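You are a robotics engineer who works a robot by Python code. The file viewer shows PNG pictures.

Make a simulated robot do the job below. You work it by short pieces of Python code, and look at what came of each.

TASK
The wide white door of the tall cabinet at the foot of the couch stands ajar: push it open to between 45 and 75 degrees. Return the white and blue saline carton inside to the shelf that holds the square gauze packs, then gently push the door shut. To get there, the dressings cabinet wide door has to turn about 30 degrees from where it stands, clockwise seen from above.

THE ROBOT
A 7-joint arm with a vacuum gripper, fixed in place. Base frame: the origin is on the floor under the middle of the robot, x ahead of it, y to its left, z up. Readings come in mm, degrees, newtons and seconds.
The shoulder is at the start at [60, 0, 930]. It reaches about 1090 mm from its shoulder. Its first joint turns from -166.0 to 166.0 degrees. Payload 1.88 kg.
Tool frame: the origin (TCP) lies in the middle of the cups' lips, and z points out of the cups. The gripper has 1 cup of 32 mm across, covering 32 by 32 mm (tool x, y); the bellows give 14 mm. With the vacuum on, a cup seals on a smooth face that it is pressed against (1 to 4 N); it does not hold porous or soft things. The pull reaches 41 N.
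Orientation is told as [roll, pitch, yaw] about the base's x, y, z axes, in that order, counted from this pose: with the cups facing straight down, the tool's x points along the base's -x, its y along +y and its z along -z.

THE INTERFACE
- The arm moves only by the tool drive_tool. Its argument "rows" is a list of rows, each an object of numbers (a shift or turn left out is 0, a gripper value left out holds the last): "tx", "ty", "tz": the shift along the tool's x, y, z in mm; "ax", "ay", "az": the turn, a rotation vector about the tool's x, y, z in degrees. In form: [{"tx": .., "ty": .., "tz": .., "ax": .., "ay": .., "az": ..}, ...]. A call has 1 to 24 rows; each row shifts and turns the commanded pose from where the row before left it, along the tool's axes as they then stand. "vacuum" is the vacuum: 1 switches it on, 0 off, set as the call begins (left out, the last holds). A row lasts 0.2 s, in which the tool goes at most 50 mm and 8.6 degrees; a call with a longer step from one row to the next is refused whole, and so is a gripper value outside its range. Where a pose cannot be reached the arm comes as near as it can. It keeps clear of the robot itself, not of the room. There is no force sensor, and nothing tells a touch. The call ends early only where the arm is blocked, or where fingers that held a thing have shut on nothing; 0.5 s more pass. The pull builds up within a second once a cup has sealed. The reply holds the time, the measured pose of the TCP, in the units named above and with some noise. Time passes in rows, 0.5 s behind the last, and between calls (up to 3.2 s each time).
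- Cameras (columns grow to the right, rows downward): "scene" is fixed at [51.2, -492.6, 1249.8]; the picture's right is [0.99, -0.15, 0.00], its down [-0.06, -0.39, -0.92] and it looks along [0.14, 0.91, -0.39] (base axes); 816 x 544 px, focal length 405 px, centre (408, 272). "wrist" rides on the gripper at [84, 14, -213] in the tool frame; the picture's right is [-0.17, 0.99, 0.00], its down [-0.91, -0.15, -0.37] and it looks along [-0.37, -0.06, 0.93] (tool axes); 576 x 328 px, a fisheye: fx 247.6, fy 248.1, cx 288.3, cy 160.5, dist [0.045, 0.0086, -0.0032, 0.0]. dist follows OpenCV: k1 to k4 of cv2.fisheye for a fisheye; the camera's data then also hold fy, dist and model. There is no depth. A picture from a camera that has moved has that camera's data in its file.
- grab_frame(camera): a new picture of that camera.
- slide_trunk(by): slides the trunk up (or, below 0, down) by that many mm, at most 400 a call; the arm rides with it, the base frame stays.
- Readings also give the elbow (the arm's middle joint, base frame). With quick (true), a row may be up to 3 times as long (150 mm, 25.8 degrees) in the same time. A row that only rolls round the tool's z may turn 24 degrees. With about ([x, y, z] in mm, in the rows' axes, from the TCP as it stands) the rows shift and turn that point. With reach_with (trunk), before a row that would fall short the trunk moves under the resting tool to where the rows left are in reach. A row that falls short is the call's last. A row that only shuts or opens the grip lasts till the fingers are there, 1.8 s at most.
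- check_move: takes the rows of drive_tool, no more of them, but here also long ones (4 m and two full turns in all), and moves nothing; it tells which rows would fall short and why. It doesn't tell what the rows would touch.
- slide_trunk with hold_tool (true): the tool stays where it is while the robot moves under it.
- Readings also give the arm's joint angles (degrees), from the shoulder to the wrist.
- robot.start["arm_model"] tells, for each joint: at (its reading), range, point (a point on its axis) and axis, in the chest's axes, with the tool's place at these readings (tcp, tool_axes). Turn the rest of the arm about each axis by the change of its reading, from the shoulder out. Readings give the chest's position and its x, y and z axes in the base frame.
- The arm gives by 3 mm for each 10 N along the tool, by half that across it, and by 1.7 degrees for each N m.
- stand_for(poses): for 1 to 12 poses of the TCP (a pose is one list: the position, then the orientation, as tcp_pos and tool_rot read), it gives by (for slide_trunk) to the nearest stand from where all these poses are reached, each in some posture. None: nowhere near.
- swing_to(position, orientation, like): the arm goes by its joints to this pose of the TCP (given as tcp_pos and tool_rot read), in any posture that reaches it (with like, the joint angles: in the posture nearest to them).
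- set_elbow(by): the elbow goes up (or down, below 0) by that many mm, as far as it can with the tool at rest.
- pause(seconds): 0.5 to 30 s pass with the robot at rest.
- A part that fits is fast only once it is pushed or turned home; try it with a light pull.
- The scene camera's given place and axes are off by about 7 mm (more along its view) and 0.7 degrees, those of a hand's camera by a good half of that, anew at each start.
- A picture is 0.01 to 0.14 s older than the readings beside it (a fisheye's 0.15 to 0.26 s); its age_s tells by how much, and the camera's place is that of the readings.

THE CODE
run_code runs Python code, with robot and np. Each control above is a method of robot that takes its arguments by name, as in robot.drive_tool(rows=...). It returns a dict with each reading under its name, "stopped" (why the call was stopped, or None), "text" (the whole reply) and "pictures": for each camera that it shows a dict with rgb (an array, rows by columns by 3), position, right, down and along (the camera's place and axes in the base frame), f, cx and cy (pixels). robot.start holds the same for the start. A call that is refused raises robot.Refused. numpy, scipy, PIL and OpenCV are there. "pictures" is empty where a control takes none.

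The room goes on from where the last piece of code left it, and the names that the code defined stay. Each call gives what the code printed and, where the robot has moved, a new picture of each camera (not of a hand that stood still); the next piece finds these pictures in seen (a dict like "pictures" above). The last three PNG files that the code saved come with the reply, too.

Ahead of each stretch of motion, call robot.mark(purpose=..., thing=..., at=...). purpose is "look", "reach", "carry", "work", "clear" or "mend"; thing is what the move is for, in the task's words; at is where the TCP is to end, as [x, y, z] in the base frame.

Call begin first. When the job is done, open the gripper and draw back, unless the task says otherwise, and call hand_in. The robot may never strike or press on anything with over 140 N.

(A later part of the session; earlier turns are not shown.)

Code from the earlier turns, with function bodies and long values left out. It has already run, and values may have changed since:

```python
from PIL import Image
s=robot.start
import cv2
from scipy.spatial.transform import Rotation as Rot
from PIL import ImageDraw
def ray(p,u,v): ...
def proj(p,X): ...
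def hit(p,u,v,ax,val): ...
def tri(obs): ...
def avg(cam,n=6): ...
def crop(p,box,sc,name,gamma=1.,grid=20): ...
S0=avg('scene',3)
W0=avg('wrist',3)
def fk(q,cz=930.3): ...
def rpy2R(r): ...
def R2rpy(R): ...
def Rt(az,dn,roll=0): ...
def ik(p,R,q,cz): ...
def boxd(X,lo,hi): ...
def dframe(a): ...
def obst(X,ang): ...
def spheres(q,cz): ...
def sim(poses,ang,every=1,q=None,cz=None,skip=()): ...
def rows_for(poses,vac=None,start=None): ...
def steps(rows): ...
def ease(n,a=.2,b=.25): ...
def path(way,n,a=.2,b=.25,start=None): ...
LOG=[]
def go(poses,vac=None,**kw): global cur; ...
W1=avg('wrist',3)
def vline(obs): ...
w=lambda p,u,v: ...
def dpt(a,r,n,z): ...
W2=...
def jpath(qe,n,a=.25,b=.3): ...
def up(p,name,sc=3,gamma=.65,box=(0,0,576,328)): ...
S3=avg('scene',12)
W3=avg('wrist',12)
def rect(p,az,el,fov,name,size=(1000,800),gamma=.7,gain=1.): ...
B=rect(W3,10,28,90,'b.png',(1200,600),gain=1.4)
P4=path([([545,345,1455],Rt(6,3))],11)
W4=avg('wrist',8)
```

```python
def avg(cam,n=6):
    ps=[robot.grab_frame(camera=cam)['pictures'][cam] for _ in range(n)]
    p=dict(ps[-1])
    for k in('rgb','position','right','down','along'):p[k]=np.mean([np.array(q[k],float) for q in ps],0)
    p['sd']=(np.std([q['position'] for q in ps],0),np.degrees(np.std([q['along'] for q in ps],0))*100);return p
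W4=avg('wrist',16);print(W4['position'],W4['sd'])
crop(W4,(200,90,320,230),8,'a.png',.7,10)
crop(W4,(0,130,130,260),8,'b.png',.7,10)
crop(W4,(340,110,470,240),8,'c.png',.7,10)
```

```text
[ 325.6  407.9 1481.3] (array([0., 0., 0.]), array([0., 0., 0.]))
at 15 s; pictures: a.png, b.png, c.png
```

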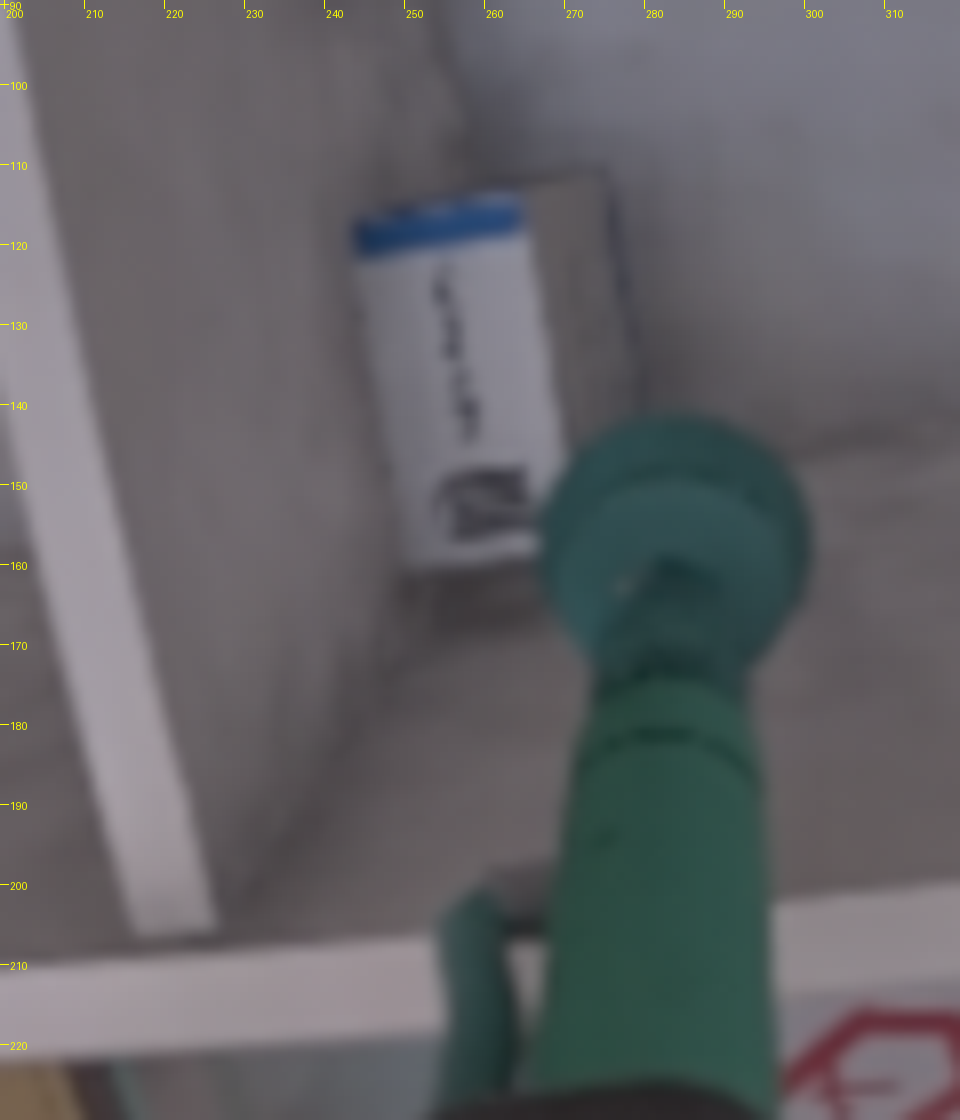

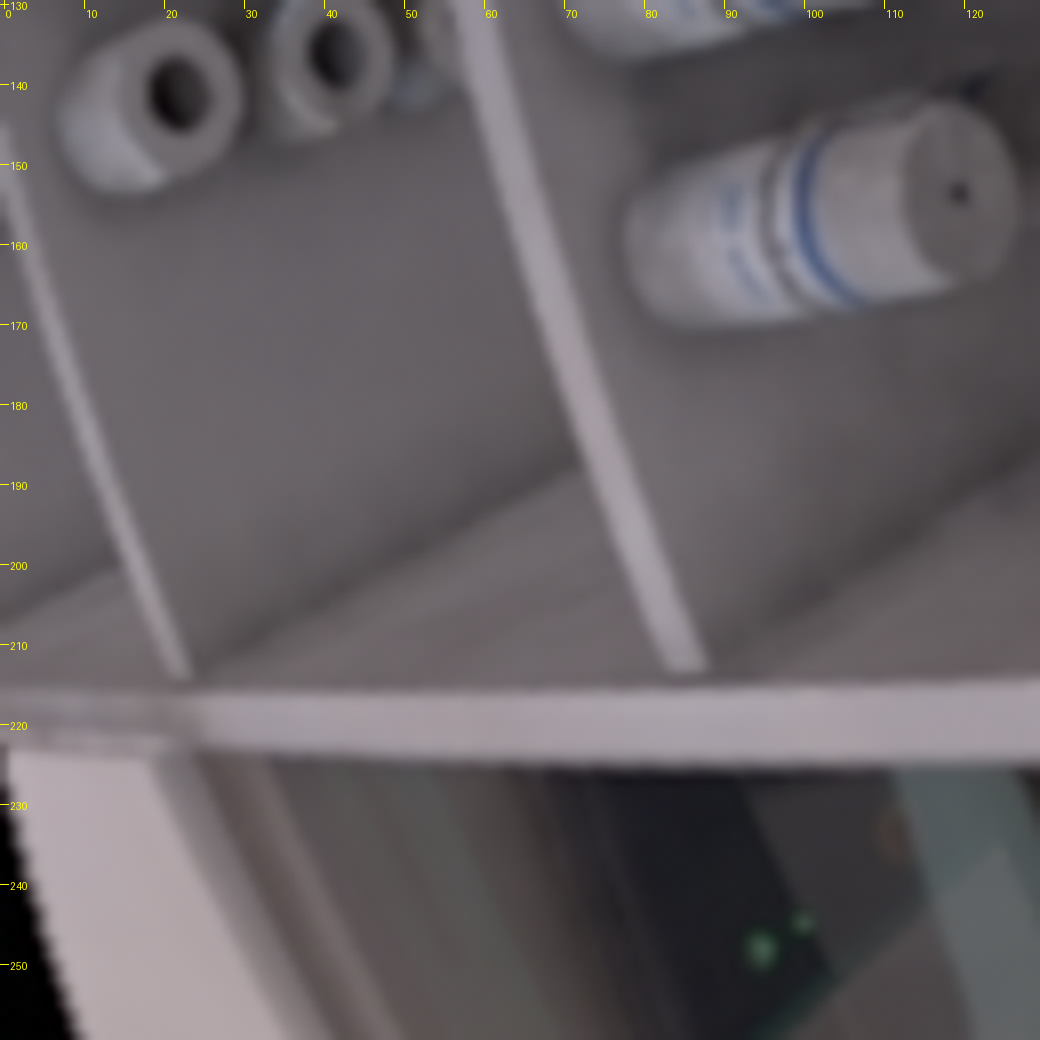

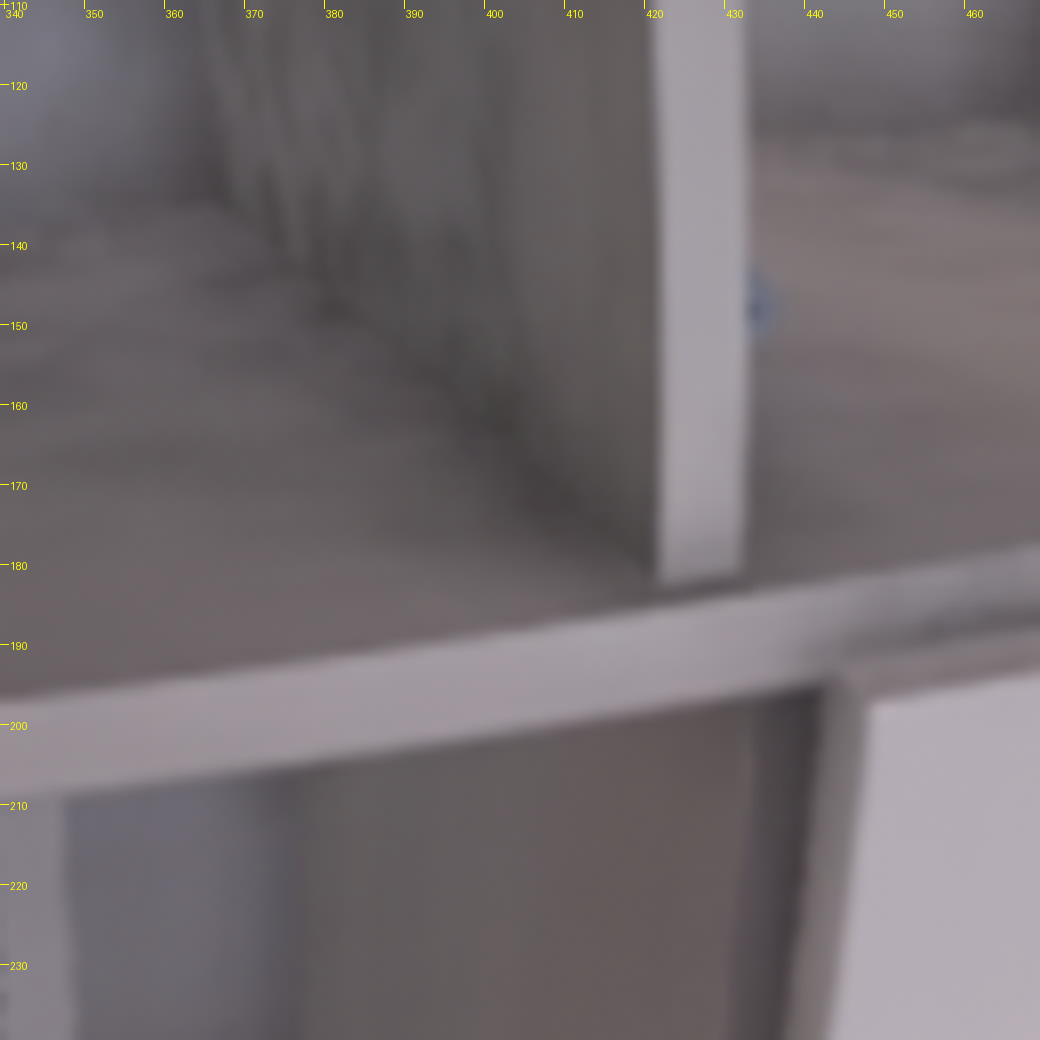

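```python
from scipy.optimize import least_squares
from scipy.ndimage import map_coordinates, gaussian_filter
def c8(x0,y0,sc=8): return lambda u,v:(x0+u/sc-.5,y0+v/sc-.5)
a8,b8,d8,f25=c8(200,90),c8(0,130),c8(340,110),c8(0,0,2.5);s5=c8(490,0,5);s4=c8(460,220,4)
PIC={'W0':W0,'W1':W1,'W2':W2,'W3':W3,'W4':W4,'S':S0}
def snap(k,uv,d):
    g=gaussian_filter(PIC[k]['rgb'].mean(2),.7);t=np.linspace(-2,2,81);d=np.array(d,float)
    val=map_coordinates(g,[uv[1]+t*d[1],uv[0]+t*d[0]],order=3);i=np.argmax(np.abs(np.gradient(val)))
    return tuple(np.array(uv)+t[i]*d) if 3<i<77 else uv
PO=[('W4','t3',a8(218,930)),('W4','b3',a8(136,938)),('W4','t2',b8(710,670)),('W4','b2',b8(668,673)),('W4','t1',b8(193,679)),('W4','b1',b8(171,678)),('W4','t4',d8(742,572)),('W4','b4',d8(658,585)),
('W3','t3',f25(1274,620)),('W3','b3',f25(1246,621)),('W3','t1',f25(404,534)),('W3','b1',f25(392,534)),
('W4','ld',b8(148,760)),('W3','ld',f25(385,560)),('W1','ld',f25(258,679)),('S','ld',s4(517,421)),
('W4','r1',b8(178,95)),('W3','r1',f25(465,323)),('W1','r1',f25(483,627)),('S','r1',s4(476,228)),
('W4','r2',b8(340,55)),('W3','r2',f25(516,326)),('W1','r2',f25(500,680)),('S','r2',s4(556,221)),
('W0','df',f25(673,305)),('S','df',s4(24,1222)),('W1','df',f25(47,374)),('W0','ldr',f25(375,712)),('S','ldr',c8(400,0,2.5)(718,1035)),
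('W3','ldb',f25(142,481)),('W1','ldb',f25(63,534)),('S','ldb',s4(350,1265))]
LO=[]
for k,n,L,d in[('W4','t3',[a8(16,20),a8(85,400),a8(160,720)],(1,0)),('W4','t2',[b8(495,10),b8(600,370)],(1,0)),('W4','t1',[b8(25,220),b8(95,430)],(1,0)),('W4','b4',[d8(652,10),d8(660,350)],(1,0)),
('W3','t3',[f25(1295,430),f25(1287,250)],(1,0)),('W3','b3',[f25(1266,420),f25(1235,130)],(1,0)),('W3','t2',[f25(722,340),f25(711,20)],(1,0)),('W3','b2',[f25(696,340),f25(689,20)],(1,0)),('W3','t1',[f25(387,300),f25(398,60)],(1,0)),
('W4','dl',[a8(10,965),a8(400,937),d8(10,701),d8(600,613),b8(600,690),b8(250,691)],(0,1)),('W4','dr',[a8(10,1062),d8(300,765),b8(800,768)],(0,1)),
('W3','dl',[f25(900,619),f25(1150,629),f25(500,562)],(0,1)),('W3','dr',[f25(900,653),f25(1040,660),f25(550,598)],(0,1)),
('W1','dl',[f25(480,790),f25(330,713)],(0,1)),('W1','t1',[f25(380,615)],(.7,.7)),
('S','dl',[s5(643,1060),s5(835,100),s5(735,600),s4(575,250)],(1,0)),('S','dr',[s5(668,1060),s5(875,100),s5(768,600)],(1,0)),
('S','t3',[s5(780,209),s5(700,223)],(0,1)),('S','b3',[s5(780,252)],(0,1)),('S','t2',[s5(600,986),s5(400,908)],(0,1)),('S','b2',[s5(600,1019),s5(400,934)],(0,1)),('S','t1',[s4(490,380)],(0,1))]:
    LO+=[(k,n,snap(k,uv,d)) for uv in L]
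free={'ld':[587,247,770],'r1':[660,430,810],'r2':[730,430,810],'df':[353,316,30],'ldr':[590,-41,769],'ldb':[587,247,30]}
def adj(p,d):
    M=np.array([p['right'],p['down'],p['along']]).T;q=dict(p);q['position']=p['position']+M@d[:3];M=M@Rot.from_rotvec(d[3:],degrees=True).as_matrix();q['right'],q['down'],q['along']=M.T;return q
CUPS=[(np.array(LOG[0]['tcp_pos']),(521.3,174.3)),(np.array(LOG[1]['tcp_pos']),c8(380,120,5)(220,228))]
TC4=np.array(LOG[3]['tcp_pos']);RC4=rpy2R(LOG[3]['tool_rot'])
def unpack(x):
    ws=[k for k in PIC if k!='S'];cams={'S':adj(S0,x[6:12])};i=22
    for k in ws:cams[k]=adj(PIC[k],x[:6]+x[i:i+6]);i+=6
    g=dict(zip(['xs','yaw','yd','rec','td','th','z1','z2','z3','z4'],x[12:22]));P={}
    for n in free:P[n]=x[i:i+3];i+=3
    for j in'1234':P['t'+j]=np.array([g['xs'],g['yd'],g['z'+j]]);P['b'+j]=P['t'+j]-[0,0,g['th']]
    P['dl']=np.array([g['xs']-g['rec'],g['yd'],0]);P['dr']=P['dl']-[0,g['td'],0]
    return cams,g,P,len(ws)
def lres(c,uv,X,D):
    o,d=ray(c,*uv);n=np.cross(X-o,D);return (n@d)/np.linalg.norm(n)*c['f']
def res(x):
    cams,g,P,nw=unpack(x);r=[]
    for k,n,uv in PO:r+=list((proj(cams[k],P[n])-uv)/.6)
    a=np.radians(g['yaw'])
    for k,n,uv in LO:r.append(lres(cams[k],uv,P[n],[0,0,1] if n[0]=='d' else[-np.sin(a),np.cos(a),0])/.4)
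    for X,uv in CUPS:r+=list((proj(cams['S'],X)-uv)/.6)
    c=adj(W4,x[:6]);r+=list((proj(c,TC4)-[283.9,156.7])/.6);r.append(lres(c,f25(700,712),TC4,RC4[:,2])/.8)
    r+=list(x[:12]/[4,4,4,.4,.4,.4,7,7,10,.7,.7,.7]);r+=list(x[22:22+6*nw]/np.tile([.7,.7,.7,.12,.12,.12],nw))
    return np.array(r)
def solve():
    global sol,cams,G,PP
    x0=np.r_[np.zeros(12),610,0,262,4,16,16,760,1058,1350,1620,np.zeros(6*(len(PIC)-1)),np.concatenate(list(free.values()))]
    sol=least_squares(res,x0,loss='soft_l1',x_scale='jac');cams,G,PP,_=unpack(sol.x);sd=np.sqrt(np.diag(np.linalg.inv(sol.jac.T@sol.jac)))
    print('wrist',sol.x[:6].round(2).tolist(),'scene',sol.x[6:12].round(2).tolist());print({k:(round(v,1),round(e,1)) for (k,v),e in zip(G.items(),sd[12:22])});print({n:PP[n] for n in free});print('rms',np.sqrt(np.mean(sol.fun**2)),np.abs(sol.fun).max())
solve()
c=cams['W4']
BL=hit(c,*a8(350,220),2,G['z3']);BR=hit(c,*a8(408,574),2,G['z3']);print(BL,BR)
TL=hit(c,*a8(519,190),0,BL[0]);print(TL,hit(c,*a8(566,445),0,BR[0]),'back',hit(c,*a8(608,165),2,TL[2]),hit(c,*a8(643,400),2,TL[2]))
print('back wall',hit(cams['W3'],*f25(618,470),2,G['z1']))
```

```text
wrist [3.1, 3.68, -2.69, 0.26, -0.08, -0.17] scene [1.92, -5.67, -8.36, -0.54, -0.11, 0.18]
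{'xs': (np.float64(626.3), np.float64(1.4)), 'yaw': (np.float64(-0.0), np.float64(0.3)), 'yd': (np.float64(262.7), np.float64(1.0)), 'rec': (np.float64(10.2), np.float64(0.9)), 'td': (np.float64(18.5), np.float64(0.4)), 'th': (np.float64(16.1), np.float64(0.4)), 'z1': (np.float64(744.5), np.float64(3.1)), 'z2': (np.float64(1048.5), np.float64(1.2)), 'z3': (np.float64(1349.8), np.float64(0.9)), 'z4': (np.float64(1643.0), np.float64(1.7))}
{'ld': array([595.1, 250.9, 760.8]), 'r1': array([669.1, 439.3, 795.4]), 'r2': array([730.5, 438.3, 796.3]), 'df': array([354.9, 315.3,  12. ]), 'ldr': array([596. , -44.1, 763.2]), 'ldb': array([596.7, 251.4,   0.8])}
rms 1.0253362666754764 9.266657931822207
[ 806.9  368.3 1349.8] [ 797.9  277.6 1349.8]
[ 806.9  368.9 1393.8] [ 797.9  305.3 1396.3] back [ 971.9  360.5 1393.8] [ 964.6  282.2 1393.8]
back wall [964.1 269.  744.5]
at 15 s; pictures: none, as the robot has not moved
```

```python
lab=[(k,n) for k,n,uv in PO for _ in(0,1)]+[(k,n,'L') for k,n,uv in LO]
print([(lab[i] if i<len(lab) else i-len(lab),round(v,1)) for i,v in enumerate(sol.fun) if abs(v)>2])
def toolview(S,rd,ax,name):
    c=adj(S,sol.x[6:12]);p=np.array(rd['tcp_pos']);R=rpy2R(rd['tool_rot']);sc=3
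    zs=np.arange(-380,20,1/sc);ys=np.arange(110,-110,-1/sc);Z,Y=np.meshgrid(zs,ys)
    X=p+Z[...,None]*R[:,2]+Y[...,None]*R[:,ax]-c['position'];d=X@np.array([c['right'],c['down'],c['along']]).T
    im=cv2.remap(np.float32(S['rgb']),np.float32(c['cx']+c['f']*d[...,0]/d[...,2]),np.float32(c['cy']+c['f']*d[...,1]/d[...,2]),cv2.INTER_CUBIC)
    im=Image.fromarray((255*np.clip(im/255,0,1)**.55).astype(np.uint8));D=ImageDraw.Draw(im)
    for z in range(-350,1,50):D.line([(z+380)*sc,0,(z+380)*sc,12],fill='yellow');D.text(((z+380)*sc+2,12),str(z),fill='yellow')
    for y in range(-100,101,20):
        D.text((2,(110-y)*sc),str(y),fill='yellow')
        for x in range(0,1200,15):D.point((x,(110-y)*sc),fill='yellow')
    im.save(name)
toolview(S3,LOG[2],1,'a.png');toolview(S0,s,0,'b.png')
```

```text
[(('W1', 'r2'), np.float64(2.0)), (('W0', 'ldr'), np.float64(-2.3)), (('W3', 'b3', 'L'), np.float64(-9.3)), (('W1', 'dl', 'L'), np.float64(-3.5)), (('S', 'b2', 'L'), np.float64(4.0)), (('S', 't1', 'L'), np.float64(-2.4))]
at 15 s; pictures: a.png, b.png
```

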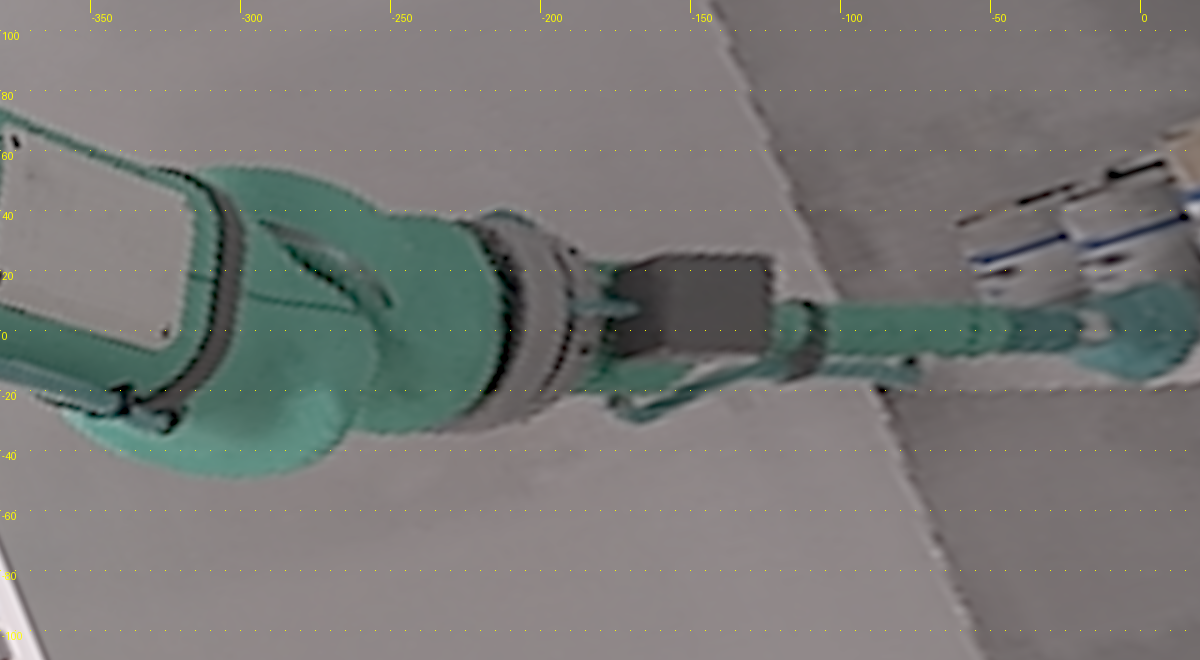

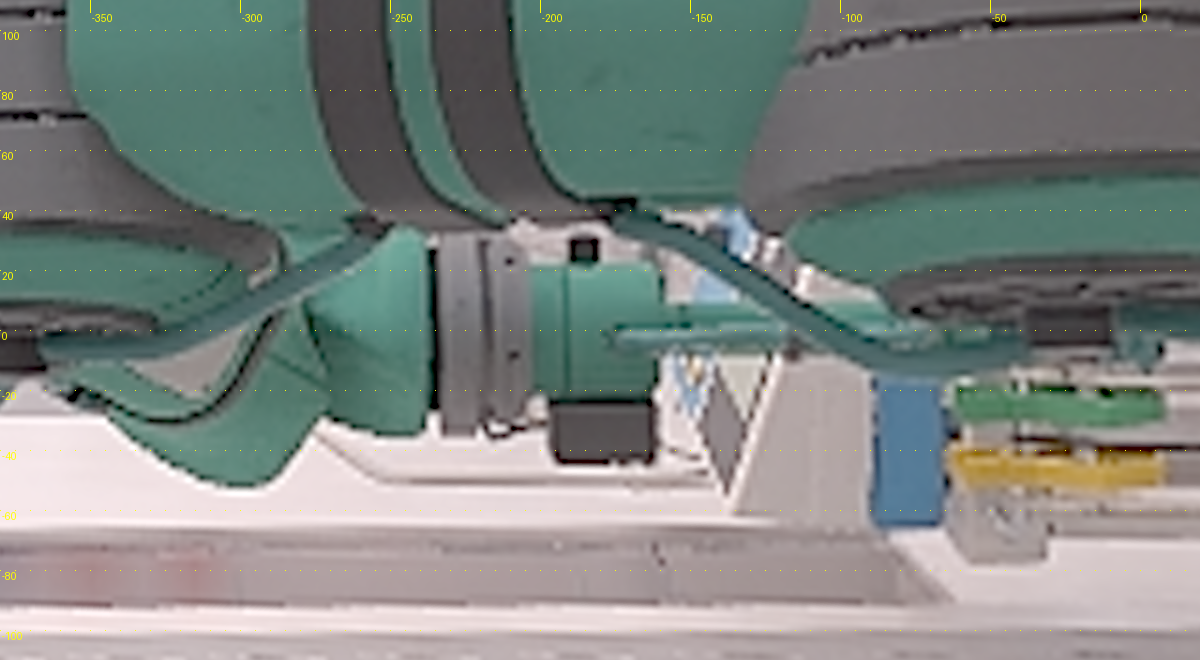

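```python
H=np.array([597.,733.]);DW=480
SH=[40,440,745,1048.5,1350,1643]
def obst(X,ang):
    u,n=dframe(ang);L=np.array([(X[:2]-H)@u,(X[:2]-H)@n,X[2]])
    o={'door':boxd(L,[0,0,10],[DW,18,2100]),'handle':boxd(L,[270,-25,745],[DW,0,775]),'right':boxd(X,[612,-120,0],[980,263,2100]),'lowdoor':boxd(X,[595,-120,0],[980,252,765]),'left':boxd(X,[596,730,0],[980,800,2100]),'back':boxd(X,[964,0,0],[980,790,2100])}
    for z in SH:o['sh%d'%z]=boxd(X,[626,258,z-16],[964,730,z])
    return o
def spheres(q,cz):
    p,R,P=fk(q,cz);S=[]
    for n,l,r in [('cup',[0,0,-6],16),('tube',[0,0,-40],9),('tube',[0,-5,-78],14),('tube',[0,-5,-115],14),('hose',[0,-27,-168],5),('body',[0,0,-170],23),('valve',[-30,0,-178],20),('flange',[0,0,-220],36),('cam',[84,14,-222],28),('w7',[0,0,-250],40),('wrist',[0,0,-306],68)]:S.append((n,p+R@np.array(l,float),r))
    for t in(.33,.66):S.append(('fore',P[4]*(1-t)+P[5]*t,50))
    S+=[('fore',P[4],55),('elbow',P[3],85),('j3',P[2],85)]
    return S
P5=path([([625,333,1415],Rt(1,4.5)),([715,327,1392],Rt(-3,5))],10,.25,.4)
sim(P5,58,2);c=robot.check_move(rows=rows_for(P5))['text'];print(c,steps(rows_for(P5)))
if 'every row' in c:
    robot.mark(purpose='reach',thing='white and blue saline carton',at=[715,327,1392])
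    go(P5)
    S5=avg('scene',2);W5=avg('wrist',10)
    crop(W5,(200,70,320,200),8,'a.png',.7,10);B5=rect(adj(W5,sol.x[:6]),-15,-10,45,'b.png',(1200,700),gain=1.3)
```

```text
0 [ 551.  344. 1452.] [-60.  -8.   9.  74. 123. -67.  -4.] err0 [(85, 'cam', 'door'), (87, 'wrist', 'door')]
2 [ 588.  338. 1432.] [-55.  -6.   9.  73. 122. -64.  -3.] err0 [(65, 'cup', 'right'), (77, 'cup', 'sh1350')]
4 [ 637.  332. 1411.] [-51.  -2.  10.  70. 122. -62.  -2.] err0 [(45, 'cup', 'sh1350'), (53, 'cup', 'right')]
6 [ 685.  328. 1398.] [-47.   4.   9.  65. 122. -59.  -3.] err0 [(33, 'cup', 'sh1350'), (39, 'tube', 'sh1350')]
8 [ 712.  327. 1393.] [-45.   8.   9.  62. 122. -59.  -4.] err0 [(27, 'cup', 'sh1350'), (30, 'tube', 'sh1350')]
9 [ 715.  327. 1392.] [-45.   8.   9.  62. 122. -58.  -4.] err0 [(27, 'cup', 'sh1350'), (30, 'tube', 'sh1350')]
every row is in reach (np.float64(26.94472046616925), np.float64(1.5223071306408573))
t: 17.7
tcp_pos: [711.8, 327.3, 1393.9]
tool_rot: [85.0, -0.1, -92.7]
joint angles: [-44.5, 7.8, 8.4, 62.2, 122.3, -58.2, -4.1]
elbow: [147.7, 85.9, 1304.5]
joints allow a turn about the tool's z of: [180.0, -170.0]
trunk travel left (down, up): [-373.0, 217.0]
chest position: [-0.0, -0.1, 929.3]
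chest axes: [[1.0, 0.0, -0.0002], [0.0, 1.0, -0.0009], [0.0002, 0.0009, 1.0]]
stopped None target [ 715.  327. 1392.] [ 85.   0. -93.]
at 18 s; pictures: scene, wrist, a.png, b.png
```

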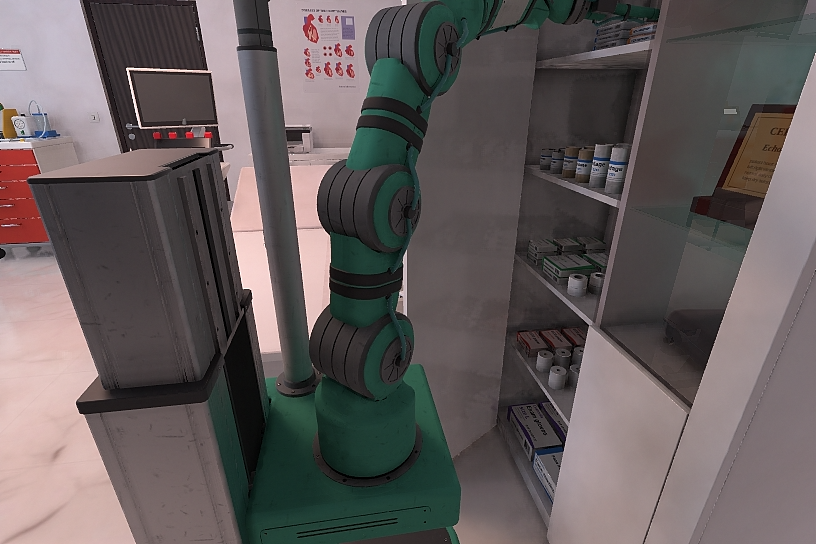

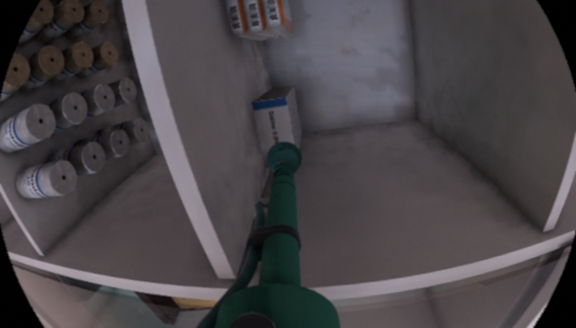

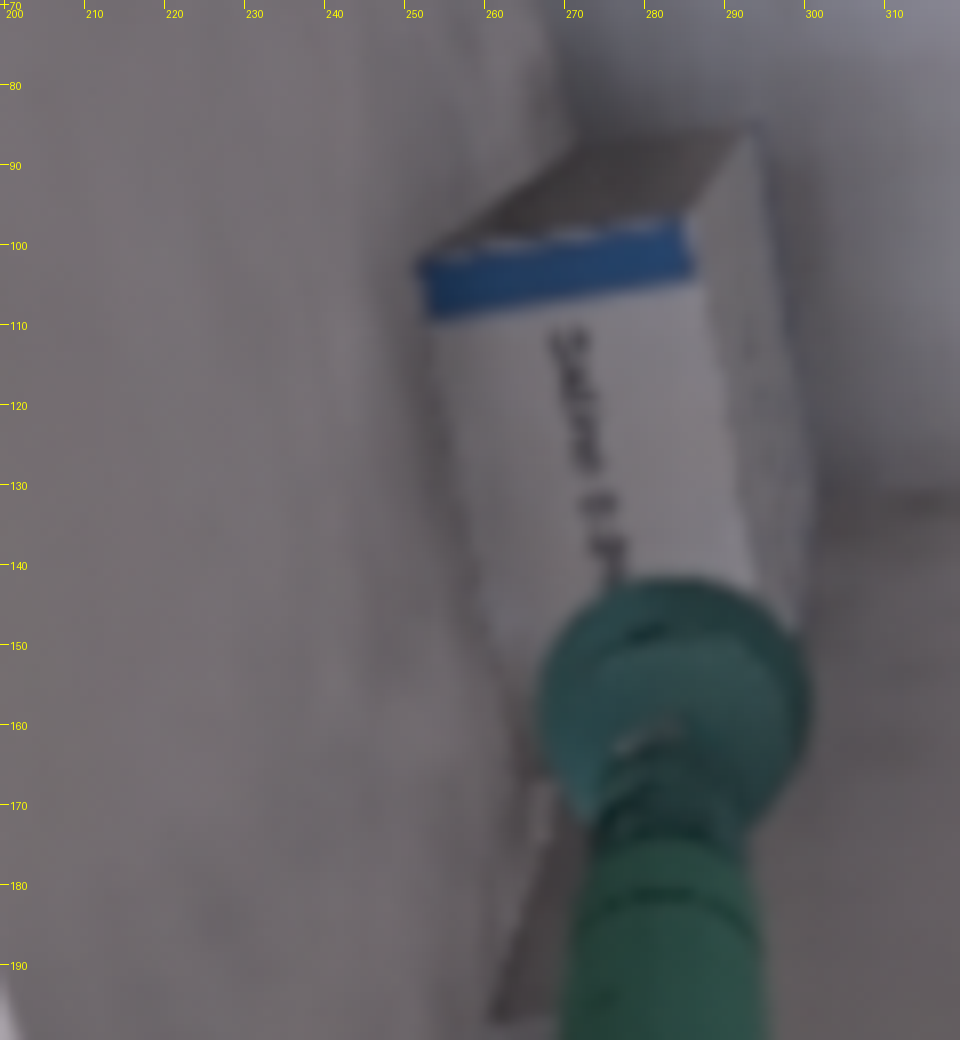

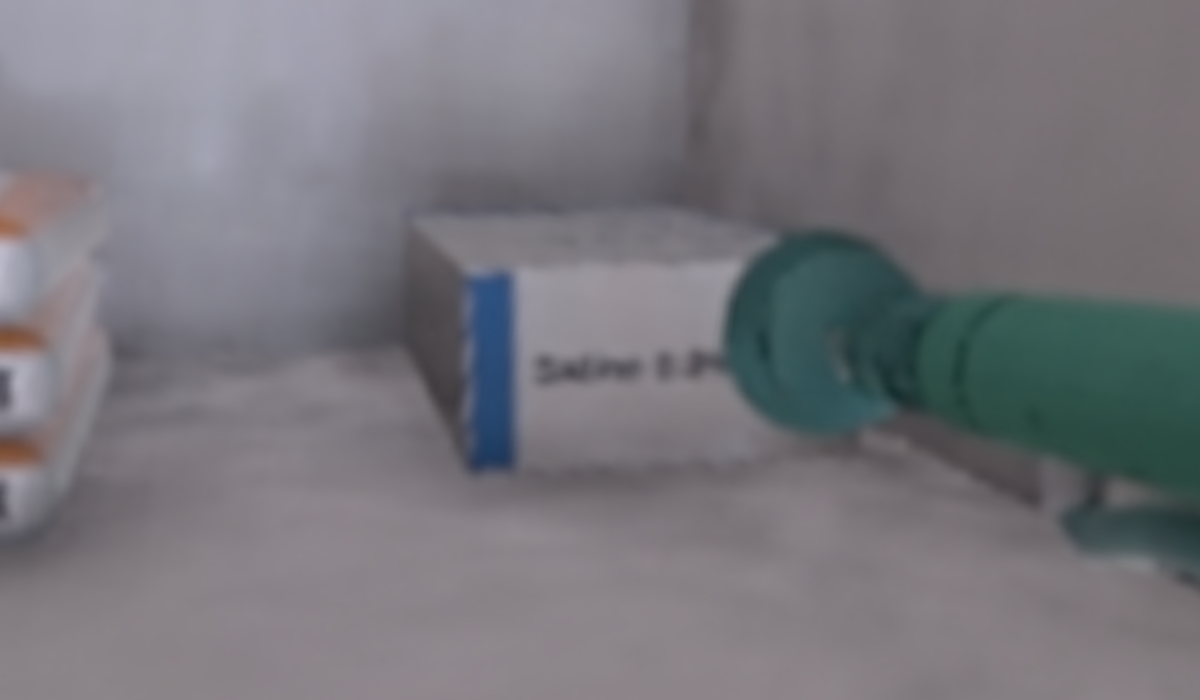

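```python
e8=c8(200,70);PIC['W5']=W5
LO=[o for i,o in enumerate(LO) if abs(sol.fun[2*len(PO)+i])<3]
PO+=[('W5','t3',(235.5,277.5)),('W5','b3',(218.5,278.5)),('W5','t2',(45,254.5)),('W5','b4',(542,231))]
for n,L,d in[('t3',[(152,30),(175,120),(205,205)],(1,0)),('b3',[(129,30),(153,120),(186,205)],(1,0)),('dl',[(100,275),(190,287),(400,277),(500,254)],(0,1))]:
    LO+=[('W5',n,snap('W5',snap('W5',uv,d),d)) for uv in L]
solve();lab=[(k,n) for k,n,uv in PO for _ in(0,1)]+[(k,n,'L') for k,n,uv in LO]
print([(lab[i] if i<len(lab) else i-len(lab),round(v,1)) for i,v in enumerate(sol.fun) if abs(v)>2])
CO=[('W4',(0,1,0),a8(350,220)),('W4',(0,-1,0),a8(408,574)),('W4',(0,1,1),a8(519,190)),('W4',(1,1,1),a8(608,165)),
('W5',(0,1,0),e8(418,257)),('W5',(0,1,1),e8(683,213)),('W5',(1,1,1),e8(757,123)),('W5',(1,1,0),e8(580,146))]
CL=[('W4',1,a8(566,445)),('W5',1,e8(757,580)),('W5',0,e8(488,630))]
def bx(x,c):
    a=np.radians(x[3]);return x[:3]+c[0]*x[4]*np.array([np.cos(a),np.sin(a),0])+c[1]*x[5]/2*np.array([-np.sin(a),np.cos(a),0])+[0,0,c[2]*x[6]]
def rb(x): return np.r_[np.concatenate([proj(cams[k],bx(x,c))-uv for k,c,uv in CO]),[lres(cams[k],uv,bx(x,(0,0,h)),bx(x,(0,1,h))-bx(x,(0,0,h))) for k,h,uv in CL],(x[2]-G['z3'])]
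sb=least_squares(rb,[802,323,1350,-3,150,90,45]);print(sb.x,sb.fun)
for i,j in[(0,4),(2,5),(3,6)]:print(tri([(cams['W4'],*CO[i][2]),(cams['W5'],*CO[j][2])]))
```

```text
wrist [3.09, 3.85, -2.34, 0.31, -0.07, -0.2] scene [2.16, -4.16, -6.62, -0.43, -0.1, 0.19]
{'xs': (np.float64(627.2), np.float64(1.1)), 'yaw': (np.float64(0.2), np.float64(0.3)), 'yd': (np.float64(263.0), np.float64(0.9)), 'rec': (np.float64(10.9), np.float64(0.5)), 'td': (np.float64(18.4), np.float64(0.4)), 'th': (np.float64(15.9), np.float64(0.3)), 'z1': (np.float64(743.5), np.float64(2.8)), 'z2': (np.float64(1047.7), np.float64(1.2)), 'z3': (np.float64(1349.2), np.float64(0.8)), 'z4': (np.float64(1642.3), np.float64(1.6))}
{'ld': array([594.9, 251.4, 761.1]), 'r1': array([668.6, 439.5, 795.9]), 'r2': array([729.8, 438.6, 796.6]), 'df': array([354.7, 315.8,  15.6]), 'ldr': array([595.6, -43.2, 762.9]), 'ldb': array([595.6, 251.9,   4.7])}
rms 0.7103121363954892 4.838172915237491
[(('W0', 'ldr'), np.float64(-2.5)), (('S', 't1', 'L'), np.float64(-2.0)), (('W5', 'b3', 'L'), np.float64(4.8))]
[ 802.9  323.1 1349.3   -3.   167.5   91.2   44.1] [-0.3  0.2  0.2 -0.  -0.1  0.5  0.1  0.5 -0.3 -0.2  0.9 -0.3  0.4 -0.6
 -0.3  0.2  0.8  0.7 -0.5  0.1]
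(array([ 799.6,  369.3, 1351.3]), [0.1, 0.1])
(array([ 803.4,  369.2, 1393.3]), [0.9, 0.9])
(array([ 959.2,  361.4, 1394.3]), [1.0, 1.0])
at 18 s; pictures: none, as the robot has not moved
```

```python
P6=path([([765,324.8,1377.5],Rt(-3,5)),([808,323,1372.5],Rt(-3,5))],11,.2,.65)
sim(P6,58,2)
robot.mark(purpose='reach',thing='white and blue saline carton',at=[808,323,1372])
go(P6,vac=1)
W6=avg('wrist',8)
crop(W6,(220,80,340,210),8,'a.png',.7,10);B6=rect(adj(W6,sol.x[:6]),-18,-8,55,'b.png',(1200,700),gain=1.3)
```

```text
0 [ 715.  327. 1393.] [-44.   8.   8.  62. 122. -58.  -4.] err0 [(27, 'cup', 'sh1350'), (30, 'tube', 'sh1350')]
2 [ 740.  326. 1384.] [-42.  11.   8.  60. 122. -56.  -5.] err0 [(19, 'cup', 'sh1350'), (22, 'tube', 'sh1350')]
4 [ 769.  325. 1377.] [-40.  15.   8.  57. 122. -54.  -7.] err0 [(11, 'cup', 'sh1350'), (14, 'tube', 'sh1350')]
6 [ 791.  324. 1374.] [-39.  18.   7.  54. 124. -52.  -9.] err0 [(8, 'cup', 'sh1350'), (8, 'hose', 'sh1350')]
8 [ 804.  323. 1373.] [-38.  20.   6.  51. 125. -52. -10.] err0 [(6, 'hose', 'sh1350'), (7, 'cup', 'sh1350')]
10 [ 808.  323. 1372.] [-38.  21.   5.  51. 125. -51. -11.] err0 [(5, 'hose', 'sh1350'), (7, 'cup', 'sh1350')]
t: 20.1
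tcp_pos: [805.4, 323.1, 1371.9]
tool_rot: [85.6, 0.0, -93.1]
joint angles: [-37.3, 20.9, 5.5, 51.2, 123.8, -50.8, -9.8]
elbow: [212.2, 119.3, 1275.0]
joints allow a turn about the tool's z of: [190.0, -160.0]
trunk travel left (down, up): [-373.0, 217.0]
chest position: [-1.9, 1.1, 928.8]
chest axes: [[1.0, 0.0, 0.003], [0.0, 1.0, -0.001], [-0.003, 0.001, 1.0]]
stopped None target [ 808.   323.  1372.5] [ 85.   0. -93.]
at 20 s; pictures: scene, wrist, a.png, b.png
```

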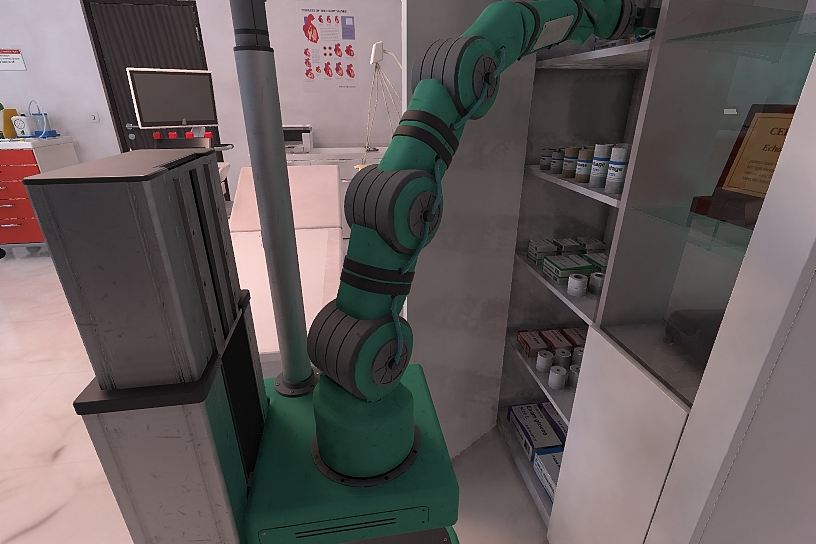

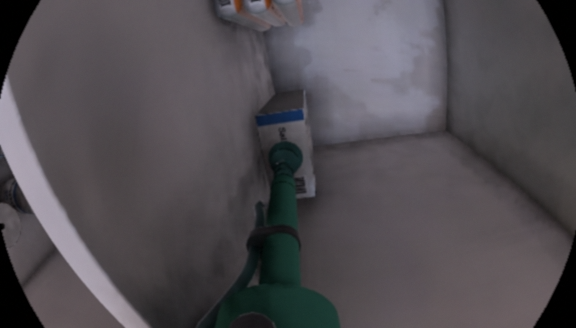

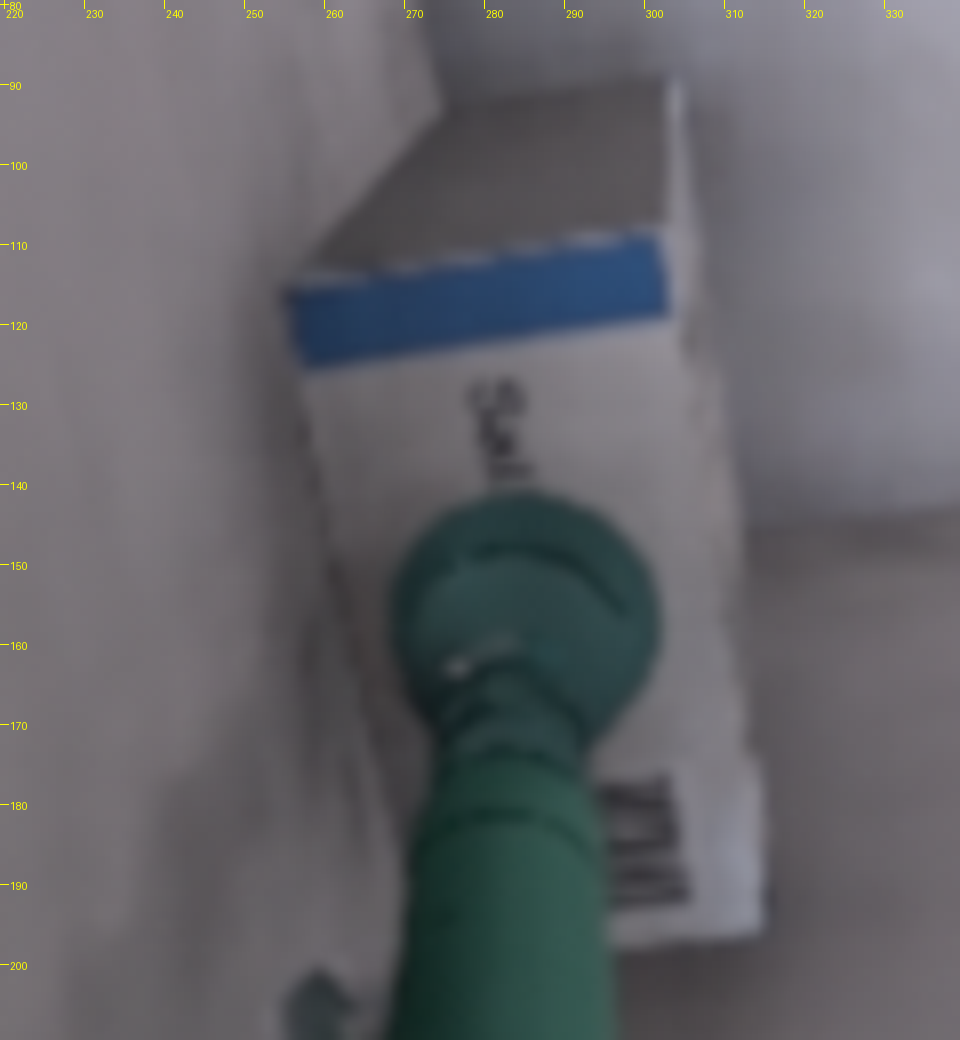

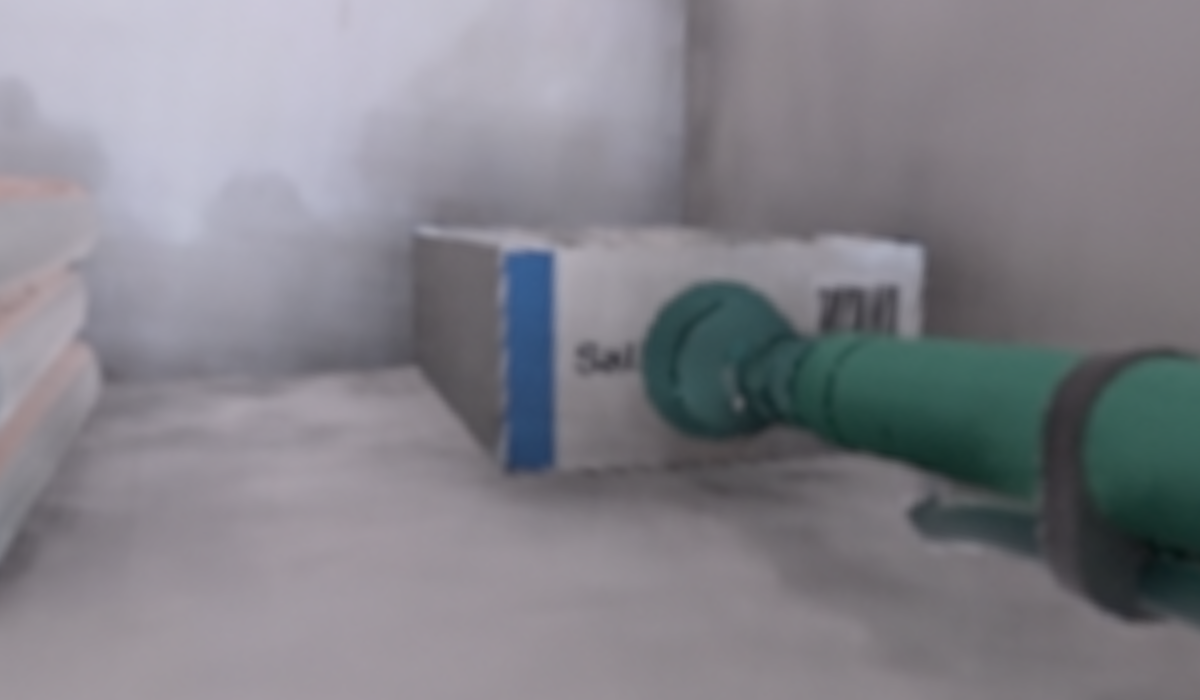

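```python
g8=c8(220,80)
DIM=np.array([160,90,44.5])
def bx6(x,c): return x[:3]+Rot.from_euler('xyz',x[3:6],degrees=True).as_matrix()@(DIM*[c[0],c[1]/2,c[2]-.5])
def fitbox(obs,x0):
    r=least_squares(lambda x:np.concatenate([proj(c,bx6(x,k))-uv for c,k,uv in obs]),x0);print('box',r.x,'res',r.fun);return r.x
c6=adj(W6,sol.x[:6])
xb=fitbox([(c6,(0,1,0),g8(280,280)),(c6,(0,1,1),g8(660,226)),(c6,(1,1,1),g8(672,76)),(c6,(1,1,0),g8(443,106)),(c6,(0,-1,1),g8(768,935))],[803,323,1372,0,0,-3])
r=robot.grab_frame(camera='wrist');print(r.keys())
```

```text
box [ 807.2  322.  1372.     0.4    0.8   -3. ] res [-0.6  0.5  0.8 -0.2  0.3 -0.3 -0.1  0.4 -0.4 -0.4]
dict_keys(['stopped', 'text', 'taken', 'pictures'])
at 20 s; pictures: none, as the robot has not moved
```

```python
robot.mark(purpose='reach',thing='white and blue saline carton',at=[811,323,1372])
P7=path([([811.5,322.8,1372.2],Rt(-3,4.8))],3,.3,.5)
go(P7,vac=1)
W7=avg('wrist',8)
crop(W7,(220,80,340,210),8,'a.png',.7,10)
```

```text
t: 20.9
tcp_pos: [808.6, 321.4, 1374.6]
tool_rot: [85.1, 0.1, -92.9]
joint angles: [-36.8, 21.8, 4.8, 50.3, 125.6, -50.5, -11.8]
elbow: [219.3, 118.3, 1273.0]
joints allow a turn about the tool's z of: [190.0, -160.0]
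trunk travel left (down, up): [-373.0, 217.0]
chest position: [-5.2, 0.5, 929.2]
chest axes: [[1.0, 0.0001, 0.004], [-0.0001, 1.0, -0.0008], [-0.004, 0.0008, 1.0]]
stopped None target [ 811.5  322.8 1372.2] [ 85.2   0.  -93. ]
at 21 s; pictures: scene, wrist, a.png
```

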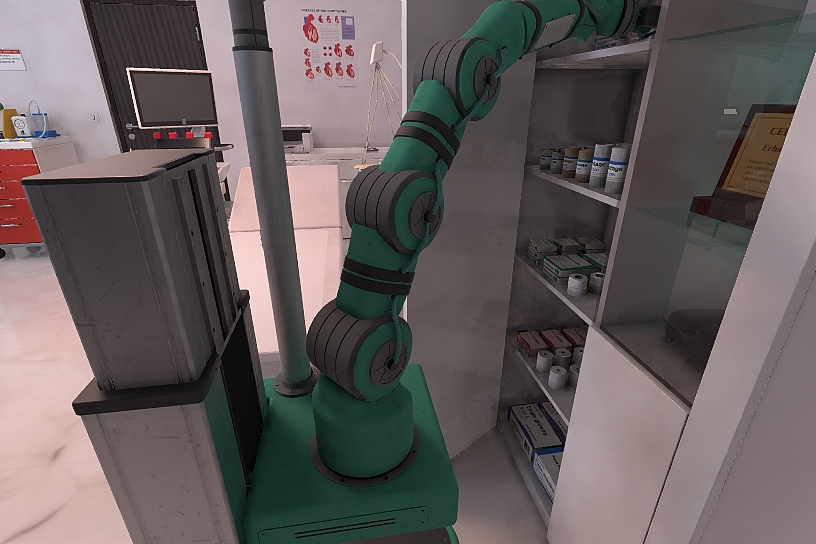

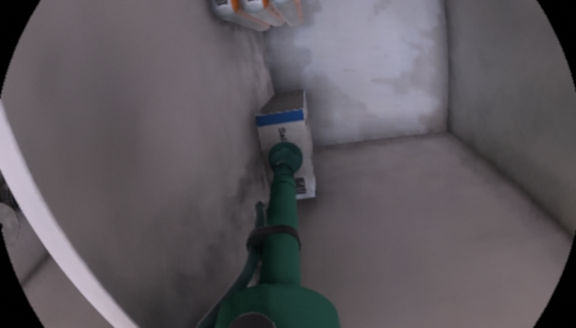

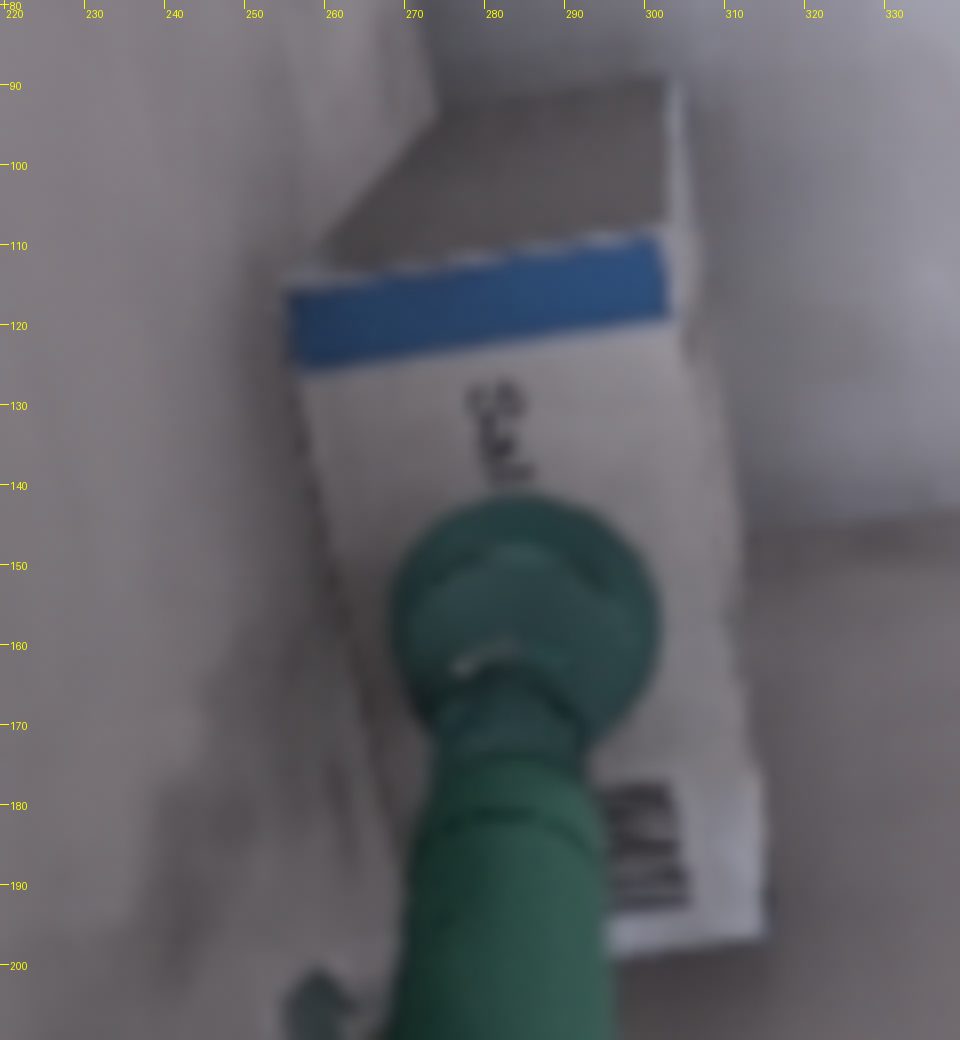

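```python
robot.mark(purpose='carry',thing='white and blue saline carton',at=[735,332,1394])
P8=path([([785,324,1383],Rt(-3,3)),([735,332,1394],Rt(-2,0))],9,.5,.3)
go(P8,vac=1)
W8=avg('wrist',8)
crop(W8,(220,80,340,210),8,'a.png',.7,10)
```

```text
t: 23.8
tcp_pos: [742.2, 333.5, 1391.2]
tool_rot: [89.6, 0.0, -92.1]
joint angles: [-42.1, 9.9, 10.2, 61.4, 113.3, -52.4, 1.1]
elbow: [160.3, 91.6, 1300.1]
joints allow a turn about the tool's z of: [180.0, -170.0]
trunk travel left (down, up): [-373.0, 217.0]
chest position: [-2.0, 1.1, 929.0]
chest axes: [[1.0, 0.0, 0.0024], [0.0, 1.0, -0.0012], [-0.0024, 0.0012, 1.0]]
stopped None target [ 735.  332. 1394.] [ 90.   0. -92.]
at 24 s; pictures: scene, wrist, a.png
```

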